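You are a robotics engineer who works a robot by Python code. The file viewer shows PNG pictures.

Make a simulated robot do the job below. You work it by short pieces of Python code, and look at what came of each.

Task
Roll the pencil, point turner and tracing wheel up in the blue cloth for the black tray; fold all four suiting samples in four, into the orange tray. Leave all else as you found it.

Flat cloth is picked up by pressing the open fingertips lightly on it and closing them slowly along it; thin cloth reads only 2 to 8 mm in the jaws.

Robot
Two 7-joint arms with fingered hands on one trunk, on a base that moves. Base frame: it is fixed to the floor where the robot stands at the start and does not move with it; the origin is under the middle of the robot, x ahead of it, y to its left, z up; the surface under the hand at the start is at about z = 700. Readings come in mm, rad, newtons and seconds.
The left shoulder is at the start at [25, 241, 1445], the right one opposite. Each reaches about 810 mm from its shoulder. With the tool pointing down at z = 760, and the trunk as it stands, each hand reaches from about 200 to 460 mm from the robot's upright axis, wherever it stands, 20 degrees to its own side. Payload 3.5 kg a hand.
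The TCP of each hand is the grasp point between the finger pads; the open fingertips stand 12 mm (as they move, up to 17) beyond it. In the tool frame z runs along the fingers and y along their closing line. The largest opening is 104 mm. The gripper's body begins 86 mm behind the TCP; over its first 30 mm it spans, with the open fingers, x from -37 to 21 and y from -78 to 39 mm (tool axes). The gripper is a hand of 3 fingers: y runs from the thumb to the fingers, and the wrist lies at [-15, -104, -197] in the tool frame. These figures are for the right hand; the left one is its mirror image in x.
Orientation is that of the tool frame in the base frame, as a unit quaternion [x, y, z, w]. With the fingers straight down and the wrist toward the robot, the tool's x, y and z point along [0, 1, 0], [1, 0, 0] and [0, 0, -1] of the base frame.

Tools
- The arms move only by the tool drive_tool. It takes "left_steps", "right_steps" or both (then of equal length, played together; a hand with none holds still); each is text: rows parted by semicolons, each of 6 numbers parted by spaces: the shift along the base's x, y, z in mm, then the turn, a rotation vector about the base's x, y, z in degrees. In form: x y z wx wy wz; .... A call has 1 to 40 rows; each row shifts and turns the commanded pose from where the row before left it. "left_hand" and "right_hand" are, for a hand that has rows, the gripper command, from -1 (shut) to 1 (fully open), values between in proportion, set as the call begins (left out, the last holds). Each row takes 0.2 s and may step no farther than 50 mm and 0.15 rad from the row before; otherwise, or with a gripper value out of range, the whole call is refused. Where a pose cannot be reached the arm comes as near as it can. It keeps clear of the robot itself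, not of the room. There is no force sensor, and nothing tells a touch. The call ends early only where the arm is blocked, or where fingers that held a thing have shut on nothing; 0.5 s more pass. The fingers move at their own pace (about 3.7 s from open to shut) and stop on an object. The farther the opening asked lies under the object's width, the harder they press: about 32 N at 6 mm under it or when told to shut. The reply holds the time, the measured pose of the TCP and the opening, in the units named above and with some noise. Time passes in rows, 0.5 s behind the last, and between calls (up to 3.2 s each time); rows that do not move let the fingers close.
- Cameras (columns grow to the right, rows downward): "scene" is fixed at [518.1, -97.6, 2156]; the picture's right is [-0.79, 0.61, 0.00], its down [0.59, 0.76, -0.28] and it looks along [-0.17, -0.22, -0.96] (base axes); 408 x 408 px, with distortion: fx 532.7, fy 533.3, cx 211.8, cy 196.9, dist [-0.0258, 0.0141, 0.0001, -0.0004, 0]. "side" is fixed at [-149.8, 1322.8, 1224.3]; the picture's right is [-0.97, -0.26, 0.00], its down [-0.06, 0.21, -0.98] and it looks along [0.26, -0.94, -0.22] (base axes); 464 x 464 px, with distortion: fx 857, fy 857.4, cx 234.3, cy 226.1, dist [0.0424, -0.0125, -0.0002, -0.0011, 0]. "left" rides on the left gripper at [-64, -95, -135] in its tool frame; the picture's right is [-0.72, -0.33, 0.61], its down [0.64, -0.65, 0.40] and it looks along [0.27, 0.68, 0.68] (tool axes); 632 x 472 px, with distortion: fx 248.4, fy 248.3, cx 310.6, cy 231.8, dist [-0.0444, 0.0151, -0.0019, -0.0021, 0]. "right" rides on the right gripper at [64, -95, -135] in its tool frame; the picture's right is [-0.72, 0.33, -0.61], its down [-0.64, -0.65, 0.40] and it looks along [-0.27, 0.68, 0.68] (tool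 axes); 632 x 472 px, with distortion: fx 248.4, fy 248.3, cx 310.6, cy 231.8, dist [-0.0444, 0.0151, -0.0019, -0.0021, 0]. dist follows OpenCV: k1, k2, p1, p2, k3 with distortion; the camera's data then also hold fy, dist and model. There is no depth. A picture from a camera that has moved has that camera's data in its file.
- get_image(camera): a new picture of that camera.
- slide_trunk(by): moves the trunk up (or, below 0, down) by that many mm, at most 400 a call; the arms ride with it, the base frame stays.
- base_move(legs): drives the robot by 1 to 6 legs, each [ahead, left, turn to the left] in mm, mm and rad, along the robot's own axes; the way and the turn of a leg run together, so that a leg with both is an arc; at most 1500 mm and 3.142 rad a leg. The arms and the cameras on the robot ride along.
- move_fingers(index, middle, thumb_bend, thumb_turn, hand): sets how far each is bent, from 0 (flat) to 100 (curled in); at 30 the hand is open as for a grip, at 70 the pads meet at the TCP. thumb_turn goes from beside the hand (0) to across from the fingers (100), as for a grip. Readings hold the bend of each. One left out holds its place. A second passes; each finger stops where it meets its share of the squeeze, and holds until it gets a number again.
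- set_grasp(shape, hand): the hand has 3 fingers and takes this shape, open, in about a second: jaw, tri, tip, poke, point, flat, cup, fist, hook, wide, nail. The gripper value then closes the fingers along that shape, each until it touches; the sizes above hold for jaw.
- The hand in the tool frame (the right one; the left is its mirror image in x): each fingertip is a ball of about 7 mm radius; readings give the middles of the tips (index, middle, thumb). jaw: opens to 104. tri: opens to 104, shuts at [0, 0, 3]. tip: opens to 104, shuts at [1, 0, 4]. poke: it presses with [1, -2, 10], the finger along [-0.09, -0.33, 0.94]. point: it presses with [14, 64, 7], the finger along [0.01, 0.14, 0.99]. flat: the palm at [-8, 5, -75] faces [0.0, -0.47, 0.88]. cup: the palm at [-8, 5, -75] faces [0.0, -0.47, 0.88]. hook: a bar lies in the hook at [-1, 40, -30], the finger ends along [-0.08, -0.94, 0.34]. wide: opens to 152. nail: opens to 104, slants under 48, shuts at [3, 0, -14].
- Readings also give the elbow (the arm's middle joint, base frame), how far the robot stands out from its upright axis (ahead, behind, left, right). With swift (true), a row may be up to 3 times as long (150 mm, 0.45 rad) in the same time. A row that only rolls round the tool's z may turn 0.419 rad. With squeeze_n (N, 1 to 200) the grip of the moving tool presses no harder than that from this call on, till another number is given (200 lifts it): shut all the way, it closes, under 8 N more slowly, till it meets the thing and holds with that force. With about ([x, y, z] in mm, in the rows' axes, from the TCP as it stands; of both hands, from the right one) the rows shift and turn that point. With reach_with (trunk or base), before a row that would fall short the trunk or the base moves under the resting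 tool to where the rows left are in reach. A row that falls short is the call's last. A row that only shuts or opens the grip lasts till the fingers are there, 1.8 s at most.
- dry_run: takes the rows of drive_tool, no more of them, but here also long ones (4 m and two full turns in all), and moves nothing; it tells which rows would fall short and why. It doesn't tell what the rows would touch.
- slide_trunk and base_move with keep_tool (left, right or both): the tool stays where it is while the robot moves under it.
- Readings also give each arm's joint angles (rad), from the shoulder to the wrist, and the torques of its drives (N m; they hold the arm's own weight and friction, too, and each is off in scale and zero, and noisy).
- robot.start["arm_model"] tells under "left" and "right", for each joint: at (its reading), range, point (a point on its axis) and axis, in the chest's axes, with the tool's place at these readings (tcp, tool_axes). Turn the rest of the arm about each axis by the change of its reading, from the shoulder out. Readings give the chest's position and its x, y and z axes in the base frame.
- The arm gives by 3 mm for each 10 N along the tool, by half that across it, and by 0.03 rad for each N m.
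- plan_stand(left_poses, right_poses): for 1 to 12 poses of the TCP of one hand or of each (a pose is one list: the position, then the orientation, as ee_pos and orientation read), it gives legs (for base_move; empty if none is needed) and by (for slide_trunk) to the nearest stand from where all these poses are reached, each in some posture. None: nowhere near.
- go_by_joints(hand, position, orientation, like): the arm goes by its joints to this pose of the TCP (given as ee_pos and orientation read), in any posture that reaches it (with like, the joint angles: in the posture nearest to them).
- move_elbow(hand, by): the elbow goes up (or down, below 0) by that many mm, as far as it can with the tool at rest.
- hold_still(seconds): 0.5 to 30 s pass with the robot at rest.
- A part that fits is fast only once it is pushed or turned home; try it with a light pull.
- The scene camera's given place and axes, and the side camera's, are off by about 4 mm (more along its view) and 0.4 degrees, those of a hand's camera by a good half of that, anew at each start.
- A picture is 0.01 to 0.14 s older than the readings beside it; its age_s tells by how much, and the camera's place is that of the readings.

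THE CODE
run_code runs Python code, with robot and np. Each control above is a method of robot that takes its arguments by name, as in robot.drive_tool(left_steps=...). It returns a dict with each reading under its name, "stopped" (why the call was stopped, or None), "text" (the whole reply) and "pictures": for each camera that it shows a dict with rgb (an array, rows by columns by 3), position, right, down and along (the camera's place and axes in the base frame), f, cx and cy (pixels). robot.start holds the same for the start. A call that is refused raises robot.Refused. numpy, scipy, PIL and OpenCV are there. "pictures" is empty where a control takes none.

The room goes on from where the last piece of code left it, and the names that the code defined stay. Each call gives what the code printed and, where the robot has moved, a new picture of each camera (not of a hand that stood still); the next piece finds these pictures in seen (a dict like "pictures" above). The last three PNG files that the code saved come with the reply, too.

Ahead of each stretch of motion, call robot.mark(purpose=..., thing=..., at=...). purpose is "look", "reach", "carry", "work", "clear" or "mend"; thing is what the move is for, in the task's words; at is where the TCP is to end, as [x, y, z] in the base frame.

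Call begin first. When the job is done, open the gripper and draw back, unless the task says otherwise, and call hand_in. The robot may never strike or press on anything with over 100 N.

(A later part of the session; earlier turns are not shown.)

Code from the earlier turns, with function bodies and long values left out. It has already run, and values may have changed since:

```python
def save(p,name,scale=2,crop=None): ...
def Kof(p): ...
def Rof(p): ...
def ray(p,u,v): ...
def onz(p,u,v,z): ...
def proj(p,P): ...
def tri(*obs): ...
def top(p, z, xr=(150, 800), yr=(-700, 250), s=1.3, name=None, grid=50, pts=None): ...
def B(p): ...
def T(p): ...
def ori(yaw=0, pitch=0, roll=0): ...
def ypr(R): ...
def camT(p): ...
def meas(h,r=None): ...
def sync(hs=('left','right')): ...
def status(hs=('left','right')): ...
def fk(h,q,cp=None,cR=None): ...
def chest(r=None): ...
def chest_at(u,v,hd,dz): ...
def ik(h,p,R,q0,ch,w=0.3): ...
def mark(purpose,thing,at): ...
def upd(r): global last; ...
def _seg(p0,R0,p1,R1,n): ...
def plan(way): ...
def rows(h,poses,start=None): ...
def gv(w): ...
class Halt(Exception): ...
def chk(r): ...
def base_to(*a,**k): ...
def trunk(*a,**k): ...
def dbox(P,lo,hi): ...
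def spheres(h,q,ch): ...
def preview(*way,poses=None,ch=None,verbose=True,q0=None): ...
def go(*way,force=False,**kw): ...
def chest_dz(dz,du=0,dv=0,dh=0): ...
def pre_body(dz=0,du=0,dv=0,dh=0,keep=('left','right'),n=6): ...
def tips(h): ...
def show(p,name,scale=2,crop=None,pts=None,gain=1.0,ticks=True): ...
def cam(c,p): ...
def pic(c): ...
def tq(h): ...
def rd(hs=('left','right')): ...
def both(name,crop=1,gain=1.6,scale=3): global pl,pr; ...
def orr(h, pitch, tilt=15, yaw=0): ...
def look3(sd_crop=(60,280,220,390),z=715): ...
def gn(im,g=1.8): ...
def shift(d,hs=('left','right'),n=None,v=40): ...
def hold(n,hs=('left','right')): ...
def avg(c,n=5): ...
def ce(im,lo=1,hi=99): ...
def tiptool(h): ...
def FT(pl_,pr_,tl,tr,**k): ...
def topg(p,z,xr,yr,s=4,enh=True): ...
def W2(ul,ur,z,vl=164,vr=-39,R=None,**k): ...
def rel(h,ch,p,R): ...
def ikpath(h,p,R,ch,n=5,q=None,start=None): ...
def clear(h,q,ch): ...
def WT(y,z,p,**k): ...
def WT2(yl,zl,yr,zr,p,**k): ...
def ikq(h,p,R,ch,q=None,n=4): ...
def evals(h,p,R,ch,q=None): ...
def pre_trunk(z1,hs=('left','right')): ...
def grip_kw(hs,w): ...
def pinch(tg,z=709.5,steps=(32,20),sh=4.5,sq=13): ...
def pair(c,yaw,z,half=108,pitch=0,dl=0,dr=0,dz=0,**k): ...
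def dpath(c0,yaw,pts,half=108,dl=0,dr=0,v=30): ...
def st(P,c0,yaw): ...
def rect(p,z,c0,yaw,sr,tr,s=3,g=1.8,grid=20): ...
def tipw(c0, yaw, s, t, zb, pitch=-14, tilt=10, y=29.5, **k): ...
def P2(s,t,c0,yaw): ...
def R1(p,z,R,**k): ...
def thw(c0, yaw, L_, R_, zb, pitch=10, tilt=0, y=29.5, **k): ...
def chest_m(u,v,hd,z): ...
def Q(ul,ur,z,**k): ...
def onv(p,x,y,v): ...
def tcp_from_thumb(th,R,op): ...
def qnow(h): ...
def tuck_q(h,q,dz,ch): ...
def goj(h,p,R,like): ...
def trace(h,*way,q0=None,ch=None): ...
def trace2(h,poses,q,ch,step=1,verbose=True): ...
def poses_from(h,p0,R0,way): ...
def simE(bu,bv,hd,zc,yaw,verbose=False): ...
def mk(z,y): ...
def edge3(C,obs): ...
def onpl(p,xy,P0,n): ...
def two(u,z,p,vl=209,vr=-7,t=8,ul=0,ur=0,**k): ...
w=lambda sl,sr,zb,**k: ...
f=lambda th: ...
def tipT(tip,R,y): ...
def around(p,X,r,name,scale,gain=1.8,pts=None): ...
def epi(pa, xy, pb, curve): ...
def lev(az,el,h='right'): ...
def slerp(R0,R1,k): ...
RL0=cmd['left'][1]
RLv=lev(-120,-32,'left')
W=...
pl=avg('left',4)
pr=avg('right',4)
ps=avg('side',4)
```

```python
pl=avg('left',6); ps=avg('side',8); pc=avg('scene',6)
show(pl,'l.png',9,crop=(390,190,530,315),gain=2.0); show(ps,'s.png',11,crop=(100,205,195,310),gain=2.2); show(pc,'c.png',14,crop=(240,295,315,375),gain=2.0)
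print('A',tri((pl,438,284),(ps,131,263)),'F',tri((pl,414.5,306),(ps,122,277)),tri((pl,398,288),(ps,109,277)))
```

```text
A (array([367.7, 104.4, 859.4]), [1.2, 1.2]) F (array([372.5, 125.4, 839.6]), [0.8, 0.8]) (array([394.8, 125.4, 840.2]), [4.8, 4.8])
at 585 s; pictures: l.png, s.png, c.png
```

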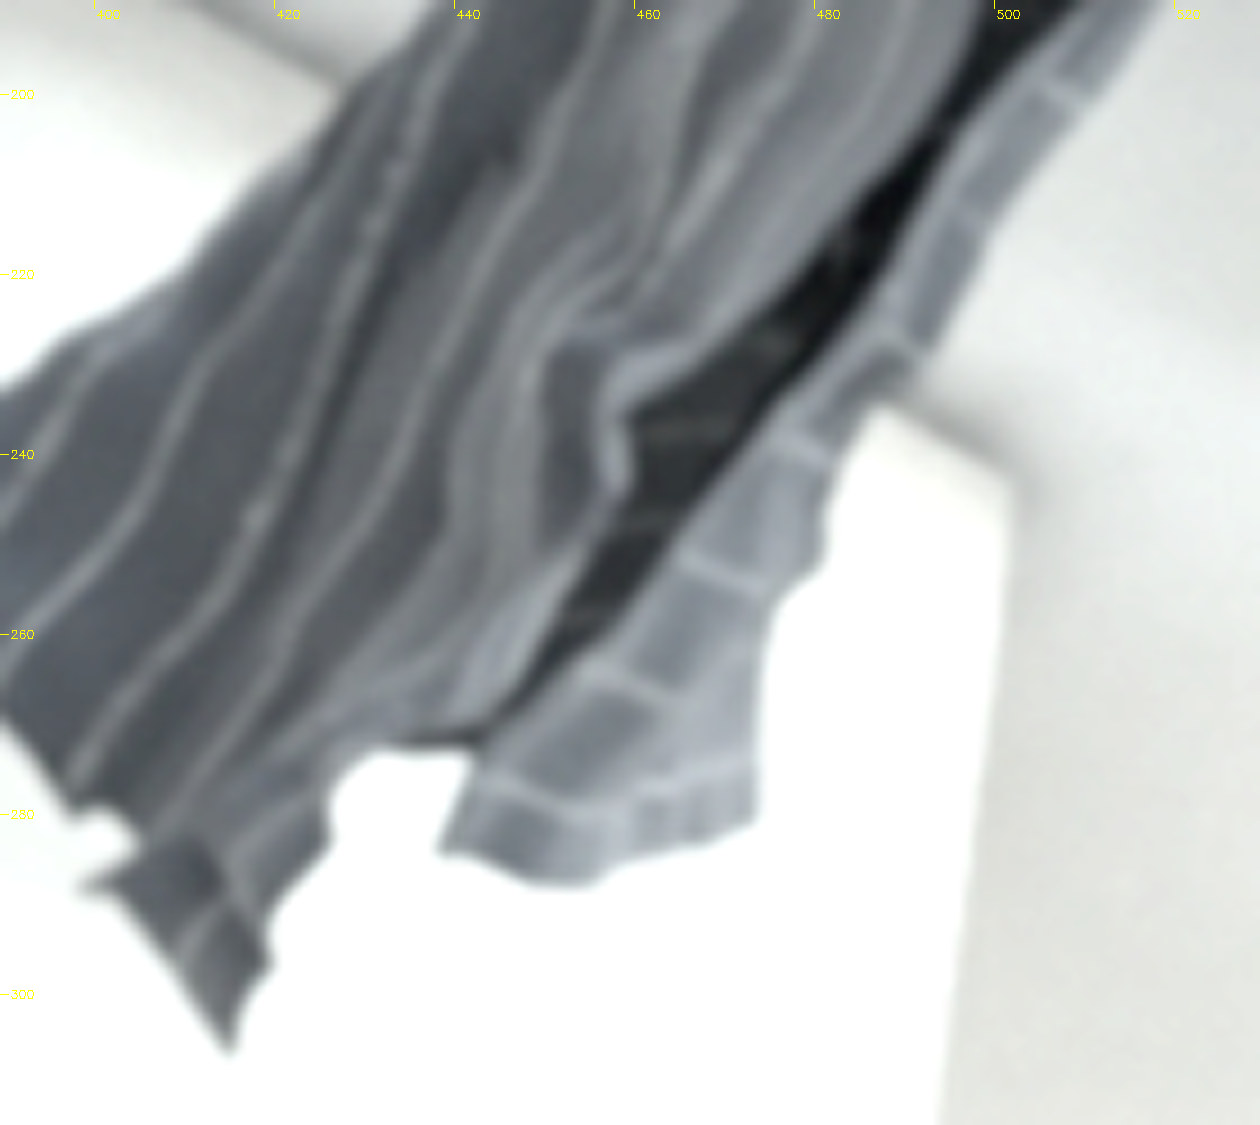

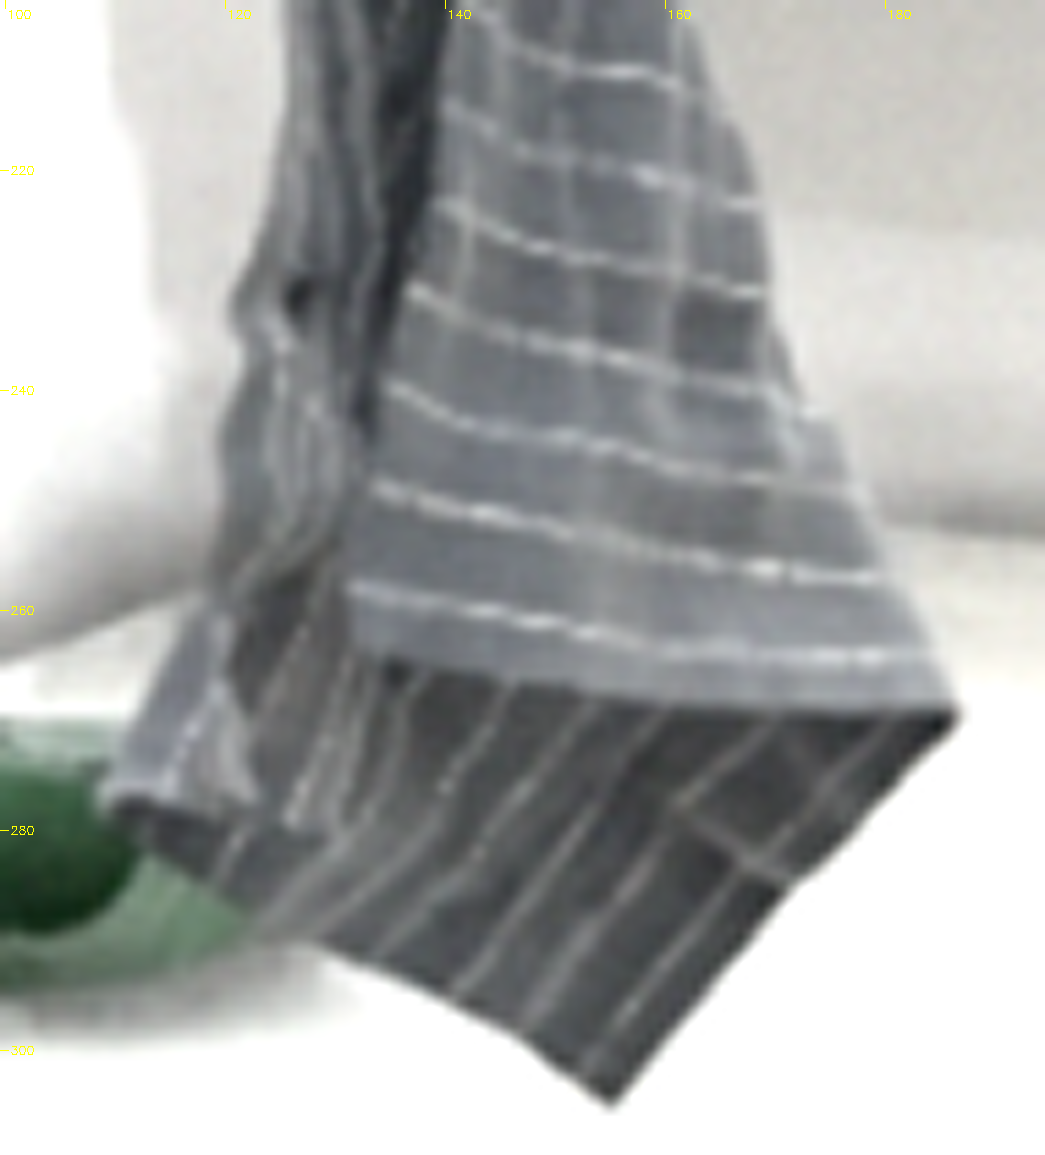

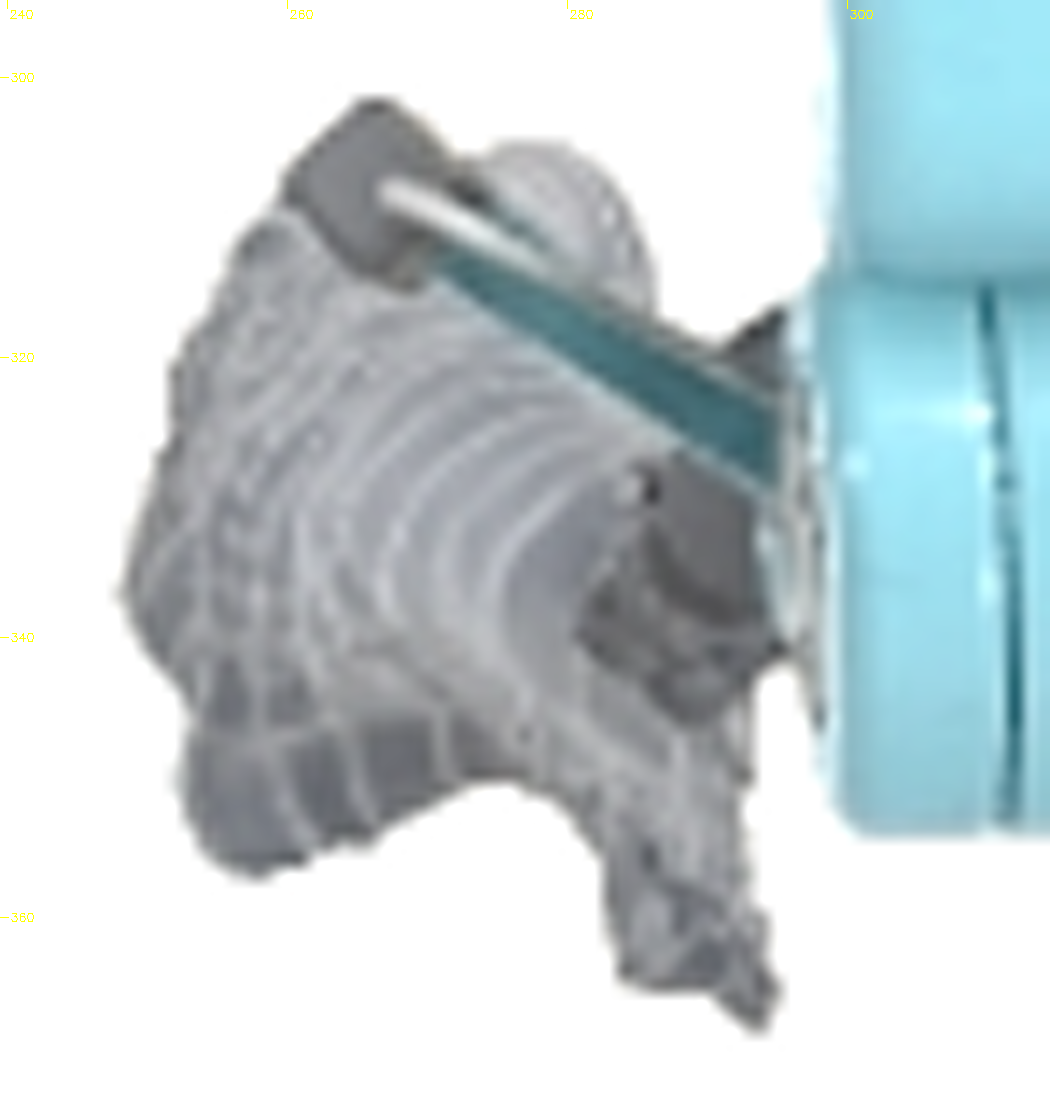

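```python
for a,b in zip([(438,284),(443,276),(455,264),(466,251),(476,237),(485,226),(494,212),(504,199)],[(132,263),(131.5,258),(133.5,248.5),(135,239.5),(137,231),(139,223),(140,214),(142,205)]):
    print('A',*tri((pl,*a),(ps,*b)))
def epi2(pa,xy,pb,curve,t0=100,t1=450):
    o,d=ray(pa,*xy); ts=np.arange(t0,t1,0.5); X=o+ts[:,None]*d; uv=proj(pb,X)
    c=np.array(curve,float); cc=np.vstack([np.linspace(c[i],c[i+1],40) for i in range(len(c)-1)])
    D=np.linalg.norm(uv[:,None]-cc[None],axis=2); i,j=np.unravel_index(D.argmin(),D.shape)
    return X[i].round(1),round(float(D[i,j]),1),cc[j].round(1)
Ss=[(132,263),(142,265),(160,268),(175,269.3),(187,269.5)]
for xy in [(443,285),(448,287.5),(455,288),(463,284),(470,282.5),(474,281)]: print('S',xy,*epi2(pl,xy,ps,Ss))
Fs=[(122,277),(120,268),(120,260),(128,254),(132,246),(130,238),(133,226),(131,210),(132,190)]
for xy in [(419.5,297),(426,283),(428,274),(445,268),(455,251),(460,242),(459,235),(475,222),(490,205)]: print('F',xy,*epi2(pl,xy,ps,Fs))
for xy in [(294,368),(295,365),(293.5,359),(293,350),(284,364),(282.5,355),(276,350)]: print(xy,onz(pc,*xy,840).round(),onz(pc,*xy,870).round())
```

```text
A [367.3 102.4 858.6] [0.8, 0.8]
A [368.7 100.9 867.2] [1.3, 1.3]
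A [367.3  96.8 882.3] [0.7, 0.7]
A [367.1  92.1 896.4] [0.4, 0.4]
A [367.5  84.7 909.1] [0.1, 0.1]
A [367.2  79.  920.5] [1.1, 1.1]
A [368.5  73.3 933.6] [2.1, 2.1]
A [368.5  66.2 946.3] [3.5, 3.5]
S (443, 285) [361.   87.1 852.2] 0.1 [140.5 264.7]
S (448, 287.5) [355.5  82.6 850.3] 0.1 [144.8 265.5]
S (455, 288) [347.4  65.9 844.3] 0.1 [154. 267.]
S (463, 284) [337.4  30.7 833.7] 0.1 [169.6 268.8]
S (470, 282.5) [328.5   8.3 828.2] 0.1 [180.5 269.4]
S (474, 281) [323.4  -5.9 825.5] 0.1 [187.  269.5]
F (419.5, 297) [374.6 128.2 854.1] 0.1 [120.1 268.5]
F (426, 283) [377.6 123.4 866.6] 0.1 [120.  260.2]
F (428, 274) [379.9 110.8 867.4] 0.1 [122.9 257.8]
F (445, 268) [371.8 103.2 877.8] 0.1 [129.3 251.3]
F (455, 251) [373.9  94.5 892.4] 0.1 [130.9 241.5]
F (460, 242) [375.4  93.1 901.3] 0.1 [130.5 236.2]
F (459, 235) [379.   85.5 903.2] 0.1 [131.1 233.7]
F (475, 222) [375.8  84.5 919.9] 0.2 [132.7 223.9]
F (490, 205) [375.7  87.5 938.5] 0.1 [131.5 213.7]
(294, 368) [373. 121. 840.] [376. 118. 870.]
(295, 365) [367. 116. 840.] [371. 114. 870.]
(293.5, 359) [364. 103. 840.] [367. 101. 870.]
(293, 350) [355.  85. 840.] [358.  83. 870.]
(284, 364) [389. 102. 840.] [392. 100. 870.]
(282.5, 355) [382.  83. 840.] [386.  81. 870.]
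(276, 350) [390.  66. 840.] [394.  64. 870.]
at 585 s; pictures: none, as the robot has not moved
```

```python
RLv=lev(-118,-23,'left'); op=22
def bymid(m,R=RLv,op=op): return np.array(m,float)-R.apply([10.8,op/2+7,4])
W=[dict(left=(bymid((385,160,866)),RLv),v=25),dict(left=(bymid((358,128,858)),RLv),v=16),dict(left=(bymid((360,119,857)),RLv),v=9),dict(left=(bymid((385,112,858)),RLv),v=8)]
preview(*W)
for w in W: print(w['left'][0].round())
go(*W,L=op)
print(tips('left').round(1))
pl=avg('left',5); ps=avg('side',6); pc=avg('scene',5)
show(pl,'l.png',5,crop=(250,170,490,380),gain=2.0); show(ps,'s.png',9,crop=(85,195,205,310),gain=2.2); show(pc,'c.png',12,crop=(240,310,335,400),gain=2.0)
```

```text
left 13 rows; clearance (171, 'table', 14, 7) ik err 0.0 end elbow [ 215.  546. 1039.] q [ 0.79  0.9  -1.25  1.71  2.53 -0.31 -0.35] ext 423
[369. 168. 878.]
[342. 136. 870.]
[344. 127. 869.]
[369. 120. 870.]
[[381.6 105.1 873.2]
 [385.  112.  857. ]
 [350.3 125.4 867.8]]
at 589 s; pictures: scene, left, side, l.png, s.png, c.png
```

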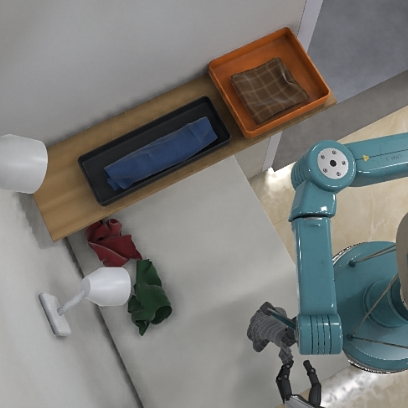

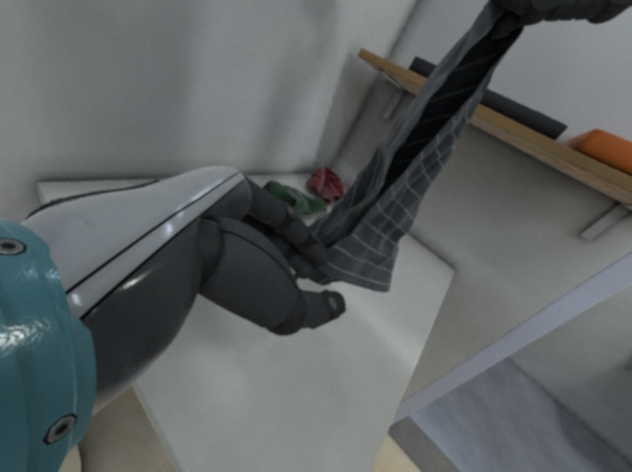

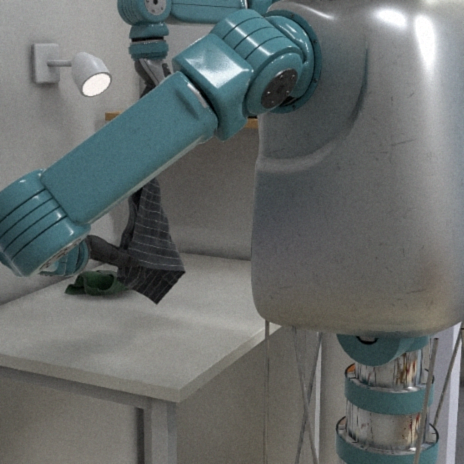

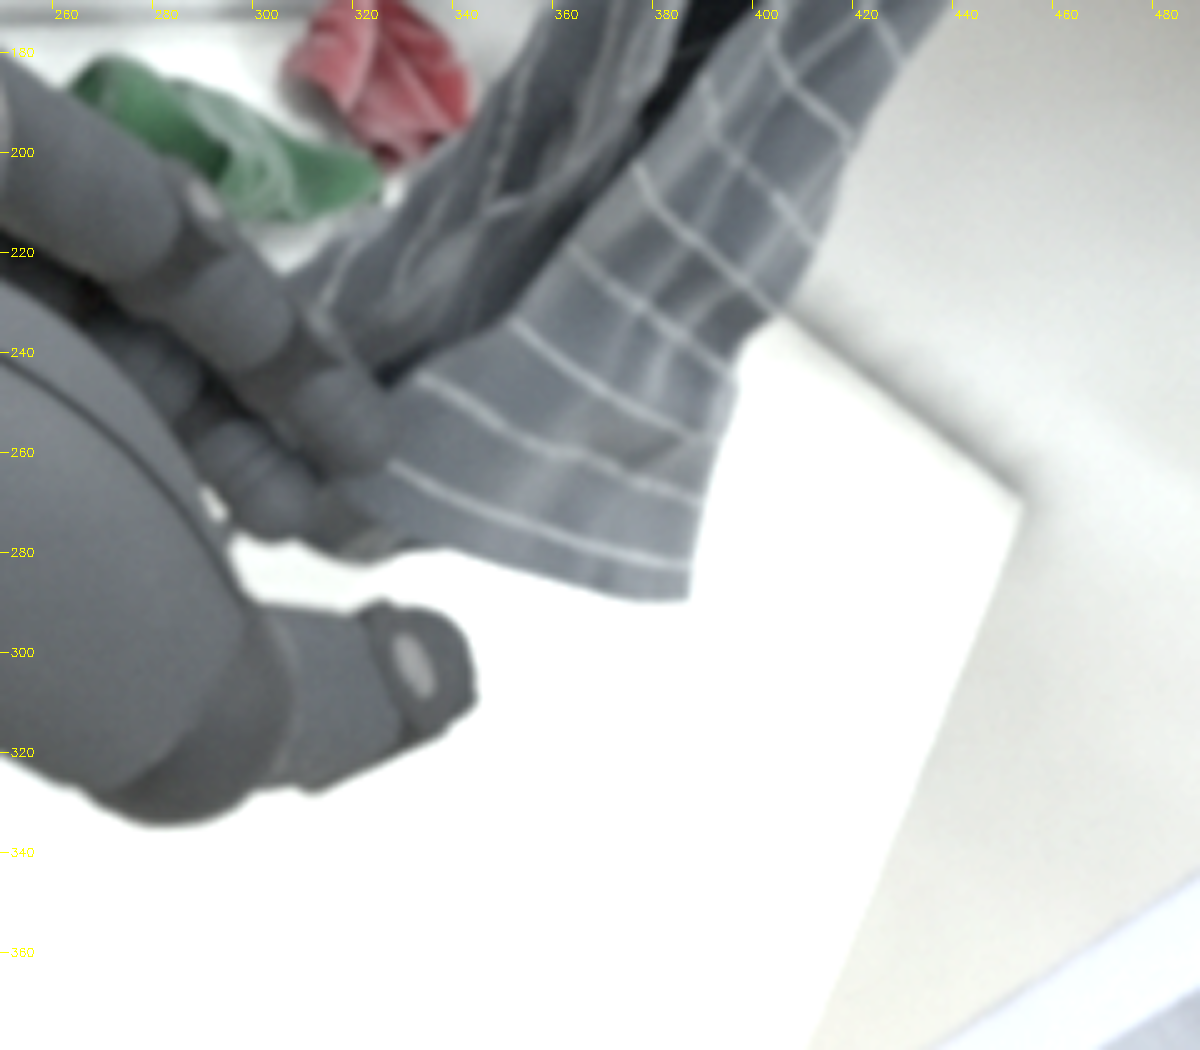

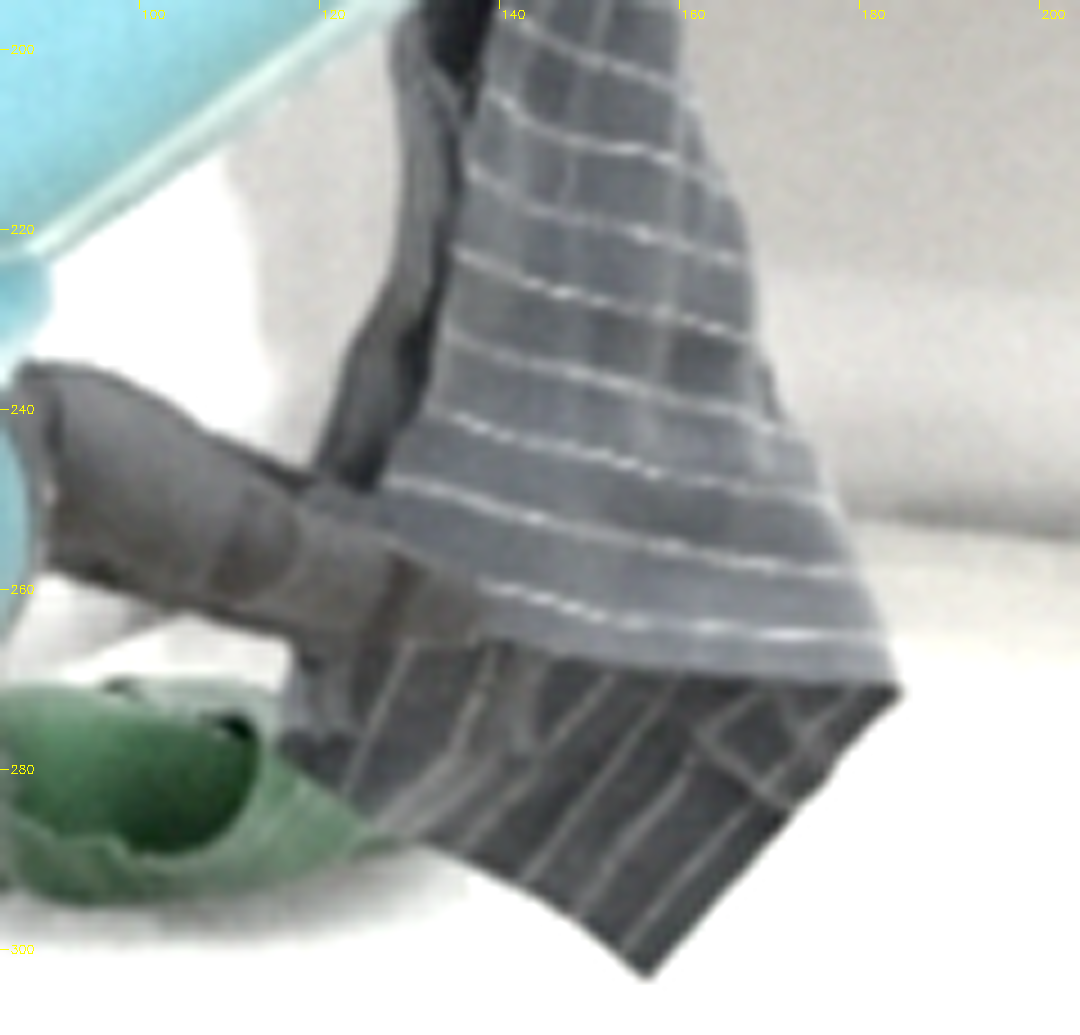

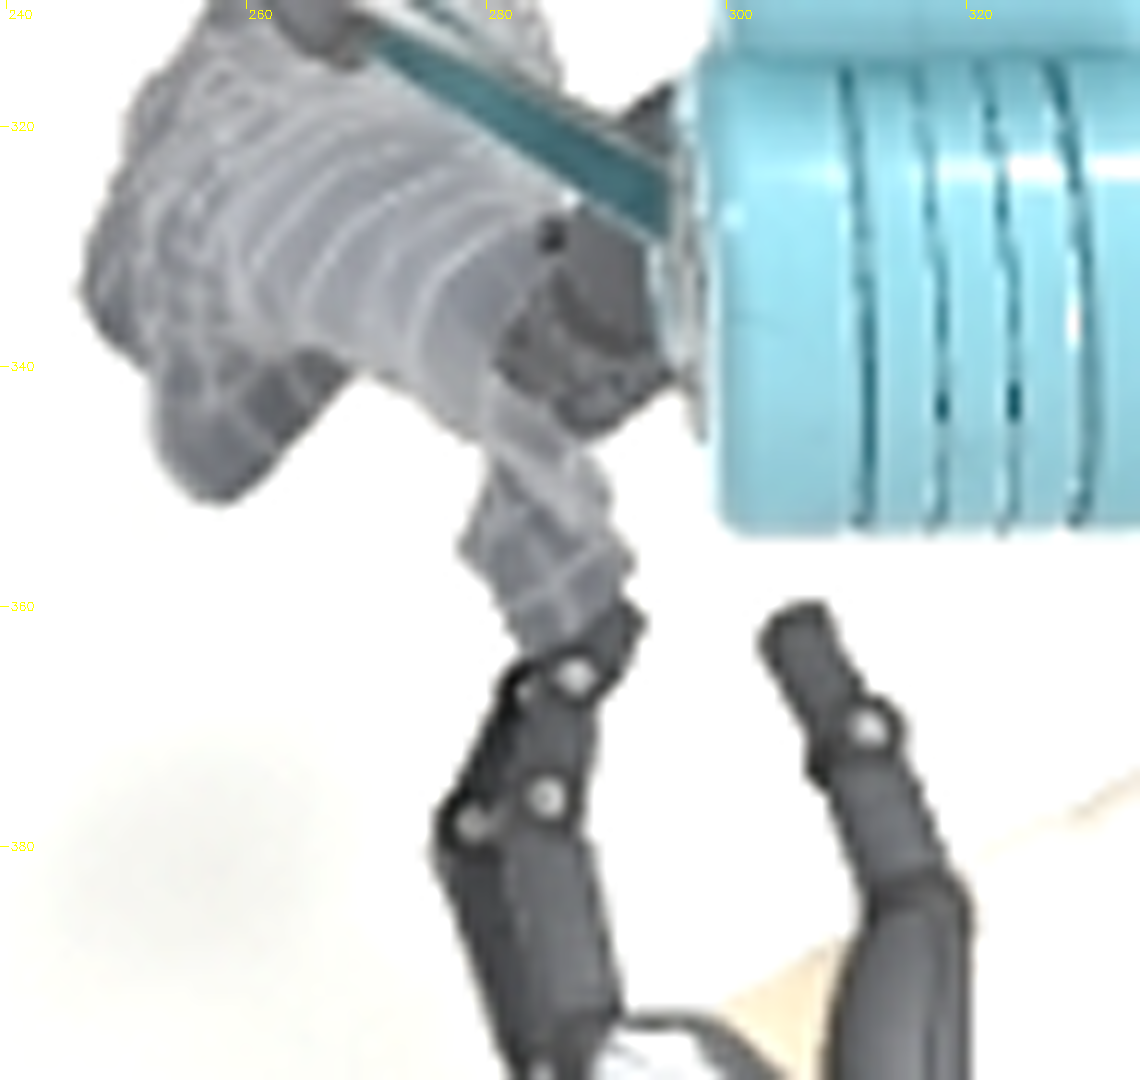

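```python
for a,b in zip([(333,245),(352,233),(364,219),(377,203)],[(127.5,248),(133,240),(134,231.5),(135,223)]):
    print('A',*tri((pl,*a),(ps,*b)))
Ss=[(125,264),(138,266),(146,268),(160,269.7),(175,271),(184,271.5)]
for xy in [(320,268),(326,275),(332,279),(340,279),(355,284),(372,289),(387,289.5)]: print('S',xy,*epi2(pl,xy,ps,Ss))
S1=[(125,256),(138,259.5),(146,261.5),(155,264),(175,265),(182,265.5)]
for xy in [(327.5,262),(335,267),(345,271.5),(360,277)]: print('s1',xy,*epi2(pl,xy,ps,S1))
S2=[(127.5,248),(135,250),(144,252),(160,255.5),(178,258.5)]
for xy in [(333,245),(340,249),(348,255.5),(358,260)]: print('s2',xy,*epi2(pl,xy,ps,S2))
print(proj(pl,tips('left')).round(1),proj(ps,tips('left')).round(1),proj(pc,tips('left')).round(1))
show(pl,'l.png',12,crop=(280,215,380,310),gain=2.6); show(ps,'s.png',16,crop=(110,230,160,285),gain=2.6)
```

```text
A [381.3  93.5 880.4] [0.3, 0.3]
A [377.7  81.1 892.3] [0.7, 0.7]
A [376.6  79.  906.8] [0.8, 0.8]
A [376.1  76.  921.4] [1.3, 1.3]
S (320, 268) [382.   85.5 849.2] 0.1 [130.3 264.8]
S (326, 275) [373.7  87.  849.4] 0.1 [134.  265.4]
S (332, 279) [368.2  83.5 848.1] 0.0 [138. 266.]
S (340, 279) [365.9  66.5 841.3] 0.0 [144.6 267.6]
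S (355, 284) [354.6  47.5 835.3] 0.1 [156.1 269.2]
S (372, 289) [340.5  23.2 828.4] 0.0 [170.4 270.6]
S (387, 289.5) [328.8  -6.2 822.2] 0.9 [184.  271.5]
s1 (327.5, 262) [377.6  91.8 863.9] 0.0 [130.3 257.4]
s1 (335, 267) [371.9  84.7 860.3] 0.1 [135.7 258.9]
s1 (345, 271.5) [365.5  71.2 854.6] 0.0 [143.1 260.8]
s1 (360, 277) [355.5  44.5 843.3] 0.1 [156.5 264.1]
s2 (333, 245) [381.7  91.7 879.5] 0.0 [128.1 248.2]
s2 (340, 249) [377.6  82.7 875.5] 0.1 [133.1 249.5]
s2 (348, 255.5) [370.2  77.7 872.9] 0.1 [138.5 250.8]
s2 (358, 260) [363.9  62.8 867.2] 0.1 [146.5 252.5]
[[319.9 255.4]
 [302.6 269.5]
 [332.3 301.3]] [[123.8 253.5]
 [120.1 263.7]
 [133.4 261.6]] [[289.3 363.8]
 [288.5 367.1]
 [305.1 365.3]]
at 589 s; pictures: l.png, s.png
```

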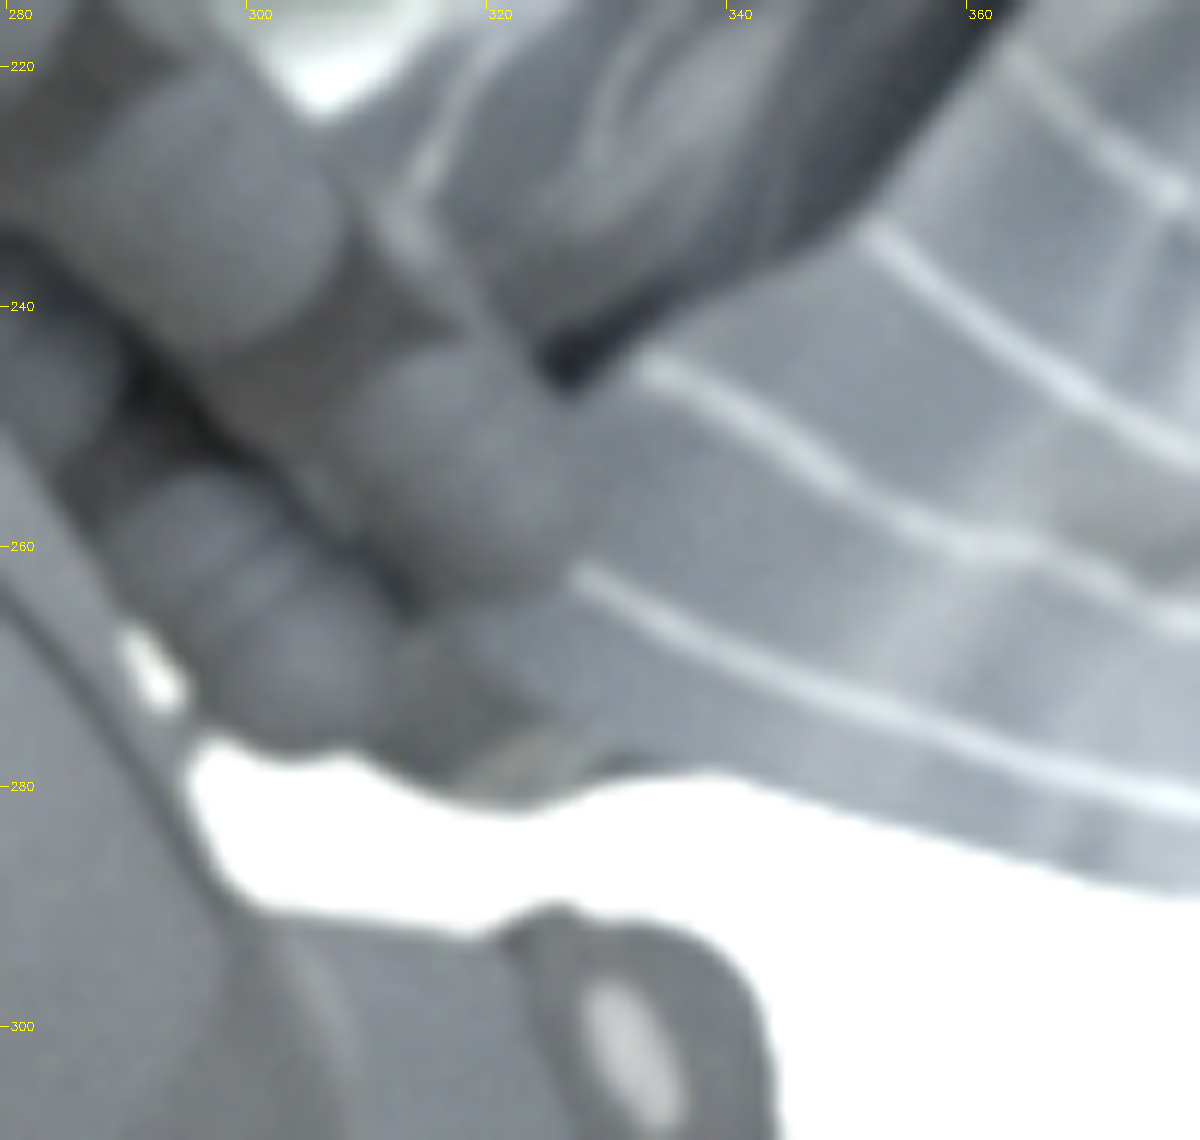

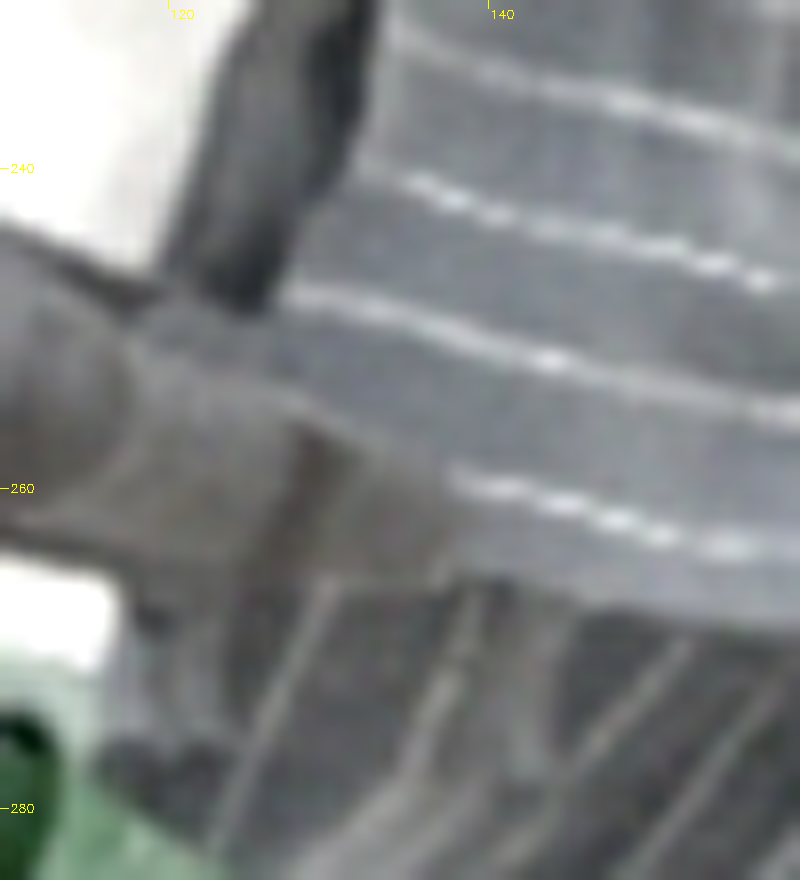

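```python
go(dict(left=(bymid((394,116,861)),RLv),n=2),dict(left=(bymid((400,113,863)),RLv),n=2))
print(tips('left').round(1))
pl=avg('left',5); ps=avg('side',6); pc=avg('scene',5)
show(pl,'l.png',8,crop=(270,180,420,320),gain=2.4); show(ps,'s.png',12,crop=(95,205,185,295),gain=2.4); show(pc,'c.png',14,crop=(245,320,320,390),gain=2.0)
```

```text
[[396.4 107.2 878.4]
 [399.8 114.1 862.2]
 [365.1 127.5 873. ]]
at 591 s; pictures: scene, left, side, l.png, s.png, c.png
```

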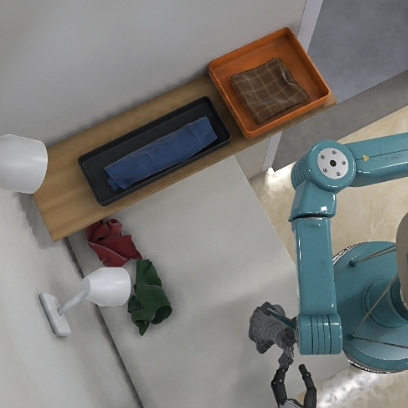

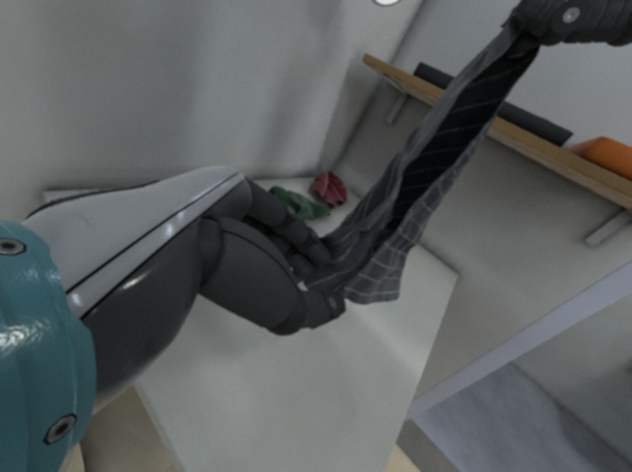

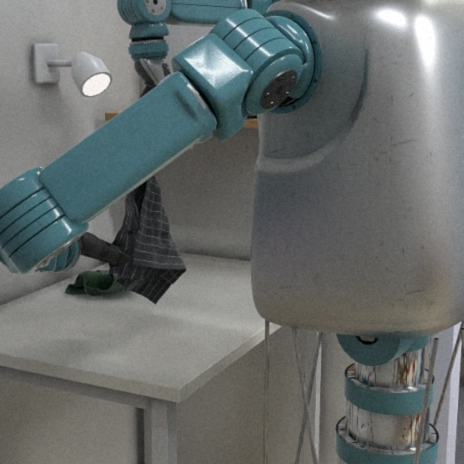

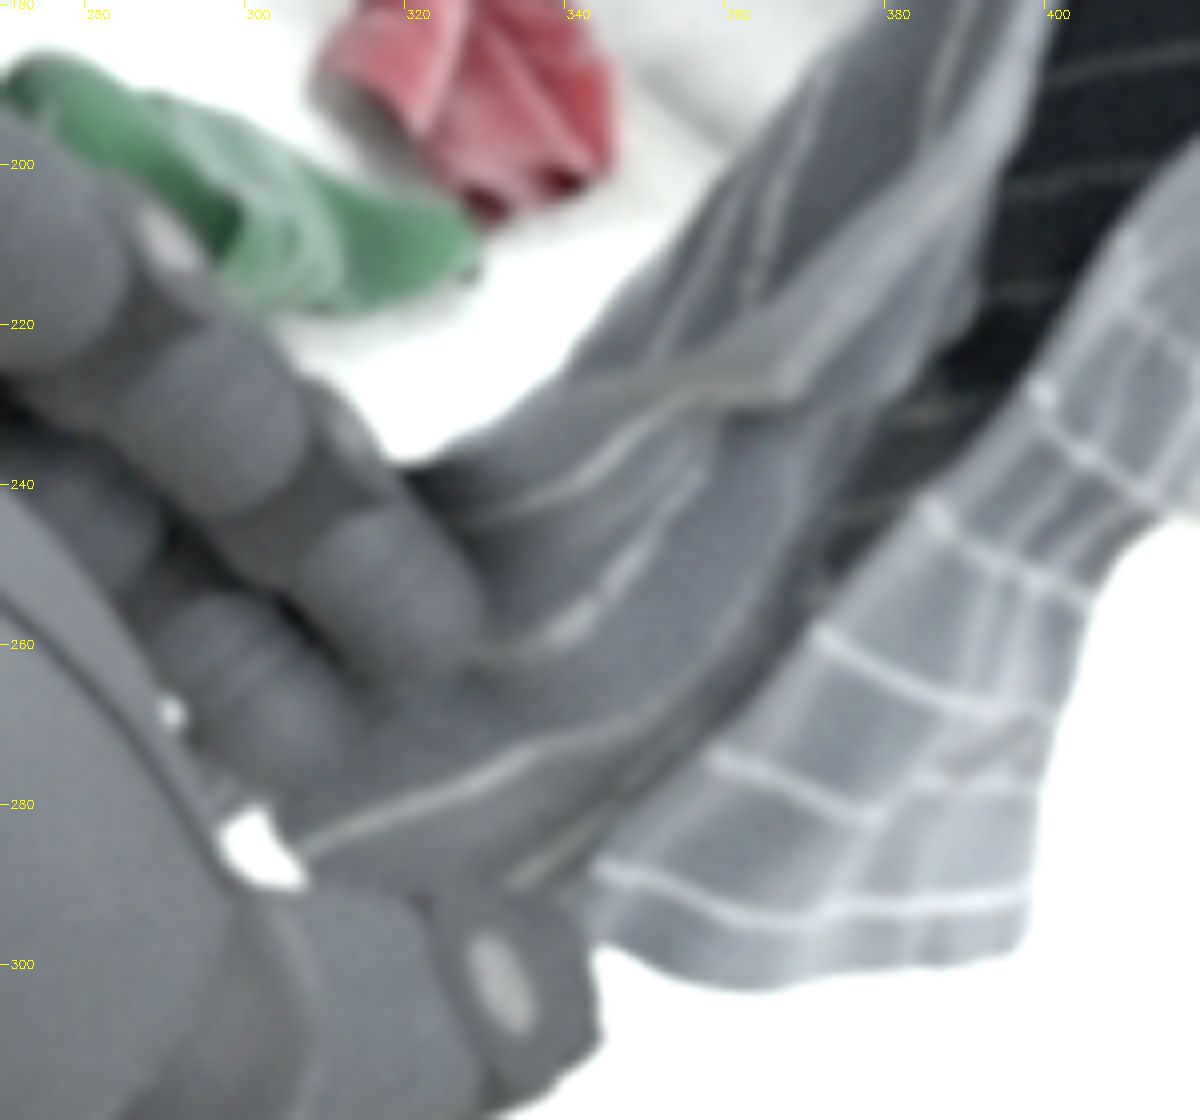

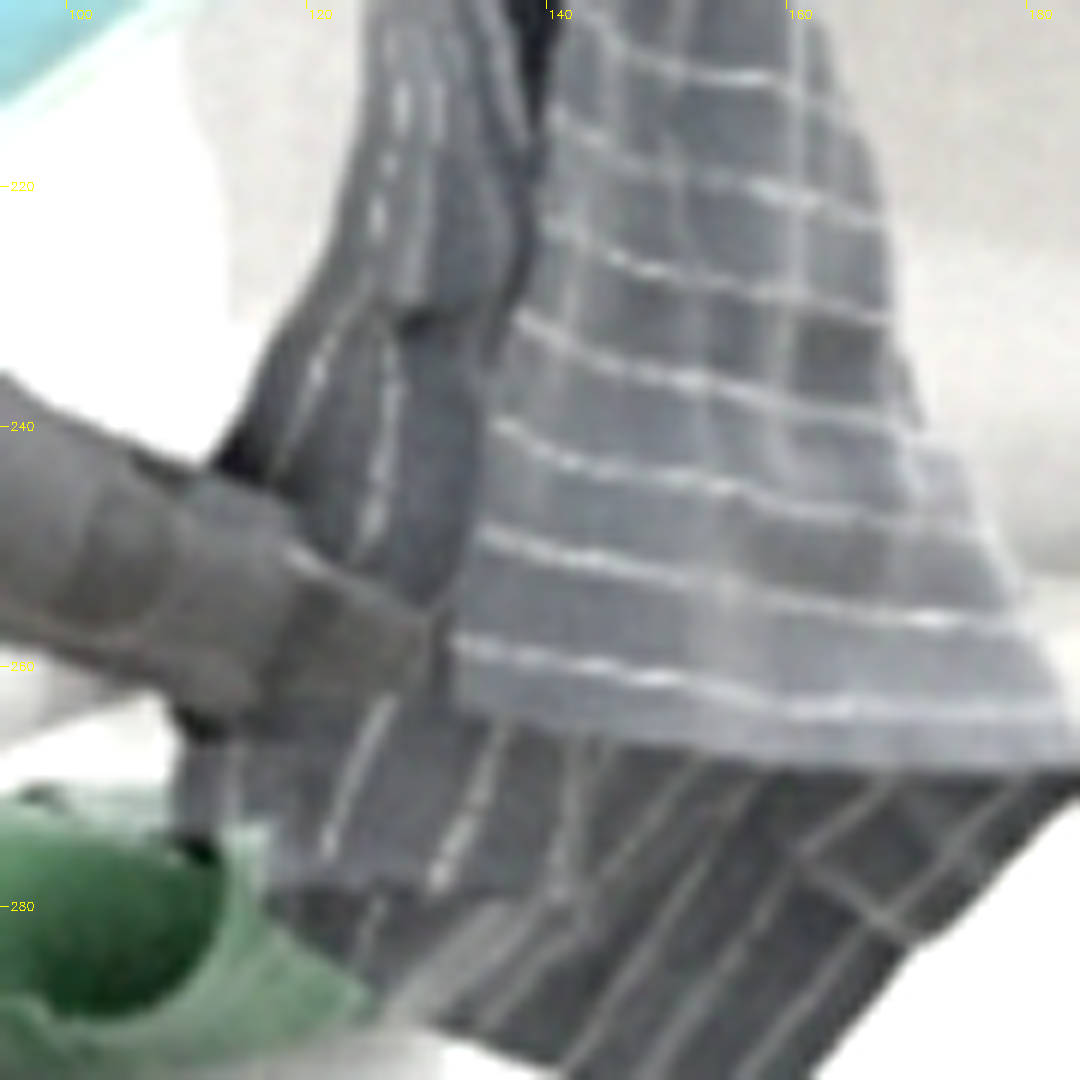

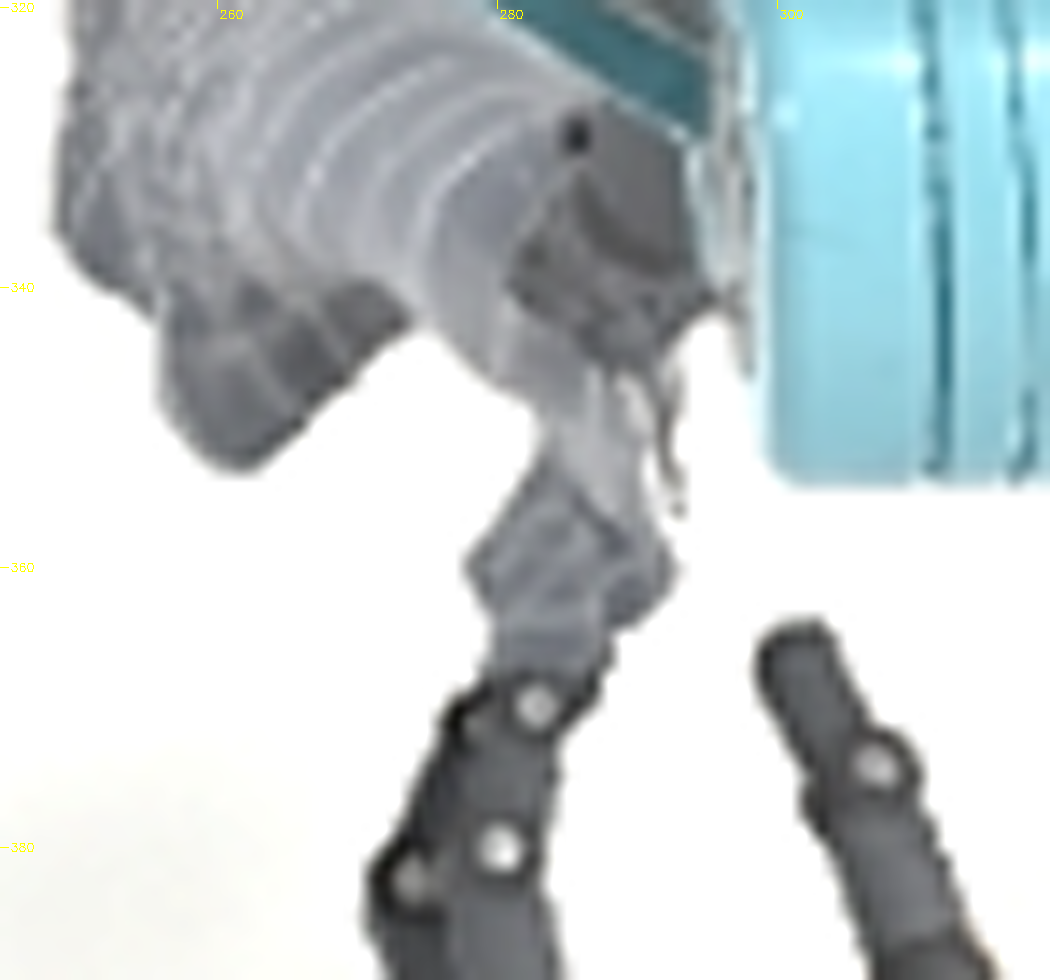

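```python
for a,b in zip([(344,288),(358,274),(371,258),(385,243),(398,227)],[(132,258),(134.5,249),(136,240),(137.5,231),(139.5,223)]):
    print('A',*tri((pl,*a),(ps,*b)))
Ss=[(132.5,263.5),(140,265),(150,267),(160,268.5),(185,269)]
for xy in [(345,297),(352,301),(362,303.5),(375,301),(390,300)]: print('S',xy,*epi2(pl,xy,ps,Ss))
for xy in [(307,286),(320,280.5),(336,275),(348,270)]: print('f1',xy,*epi2(pl,xy,ps,[(122,276),(124,269),(127,262),(131,255),(133,245)]))
for xy in [(334,290),(342,285),(350,279)]: print('f2',xy,*epi2(pl,xy,ps,[(131,278),(133.5,272),(135.5,265),(138,255)]))
for xy in [(330,262),(341,258),(350,247),(356,237)]: print('f0',xy,*epi2(pl,xy,ps,[(122,256),(125,249),(127,240),(126.5,232)]))
for xy in [(391,215),(385,226),(376,238),(371,250),(364,262)]: print('Fe',xy,*epi2(pl,xy,ps,[(137,215),(137.5,224),(135,233),(136,242),(139,252),(143,265),(143,280)]))
for xy in [(293,356),(292,350),(293,361),(288,365)]: print(xy,onz(pc,*xy,860).round(),onz(pc,*xy,900).round())
```

```text
A [368.3 100.4 866.3] [0.5, 0.5]
A [367.3  93.9 880.3] [0.3, 0.3]
A [368.   87.4 894.4] [0.4, 0.4]
A [367.3  83.3 909.1] [0.4, 0.4]
A [368.1  75.  921.4] [0.8, 0.8]
S (345, 297) [364.3  89.3 852.3] 0.0 [138.1 264.6]
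S (352, 301) [358.4  84.1 850.2] 0.1 [142.8 265.6]
S (362, 303.5) [351.5  69.7 844.6] 0.1 [150.8 267.1]
S (375, 301) [344.7  40.3 835.6] 0.1 [163.2 268.6]
S (390, 300) [333.9  10.6 829.2] 0.1 [177.3 268.8]
f1 (307, 286) [396.9  88.9 829.8] 0.1 [122.2 275.3]
f1 (320, 280.5) [389.4  90.6 846.9] 0.1 [125.2 266.3]
f1 (336, 275) [381.2  89.4 862.3] 0.0 [129.4 257.9]
f1 (348, 270) [375.6  90.1 874.6] 0.1 [131.8 251.2]
f2 (334, 290) [376.4  81.3 842.7] 0.0 [134.6 268.2]
f2 (342, 285) [373.6  80.8 852.5] 0.1 [136.1 262.7]
f2 (350, 279) [371.6  79.2 861.8] 0.0 [137.4 257.3]
f0 (330, 262) [390.7  92.8 870.2] 0.1 [123.2 253.1]
f0 (341, 258) [384.6  95.1 881.7] 0.0 [125.4 247.2]
f0 (350, 247) [385.2  89.4 891.1] 0.0 [126.8 240.9]
f0 (356, 237) [386.3  87.7 900.1] 0.1 [126.7 235.5]
Fe (391, 215) [379.   65.1 922.8] 0.0 [137.3 220.1]
Fe (385, 226) [376.8  69.4 914.4] 0.1 [137.1 225.6]
Fe (376, 238) [375.5  77.3 905.3] 0.1 [135.3 231.8]
Fe (371, 250) [372.1  82.9 897.5] 0.0 [135.5 237.2]
Fe (364, 262) [370.9  81.2 884.6] 0.0 [136.8 244.6]
(293, 356) [364.  95. 860.] [369.  92. 900.]
(292, 350) [359.  82. 860.] [364.  79. 900.]
(293, 361) [369. 105. 860.] [374. 101. 900.]
(288, 365) [384. 107. 860.] [389. 104. 900.]
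at 591 s; pictures: none, as the robot has not moved
```

```python
def byidx(m,R=RLv,op=op): return np.array(m,float)-R.apply([-6.4,op/2+7,4])
W=[dict(left=(byidx((383,100,880)),RLv),n=2),dict(left=(byidx((375,89,879)),RLv),n=2),dict(left=(byidx((368,85,878)),RLv),n=2),dict(left=(byidx((360,79,877)),RLv),n=2),dict(left=(byidx((355,75,876)),RLv),n=2)]
go(*W)
print(tips('left').round(1))
pl=avg('left',5); ps=avg('side',6); pc=avg('scene',5)
show(pl,'l.png',7,crop=(240,170,410,330),gain=2.4); show(ps,'s.png',12,crop=(105,205,195,295),gain=2.4); show(pc,'c.png',14,crop=(245,320,320,390),gain=2.0)
```

```text
[[355.1  74.8 876.3]
 [358.4  81.7 860.1]
 [323.7  95.1 870.9]]
at 594 s; pictures: scene, left, side, l.png, s.png, c.png
```

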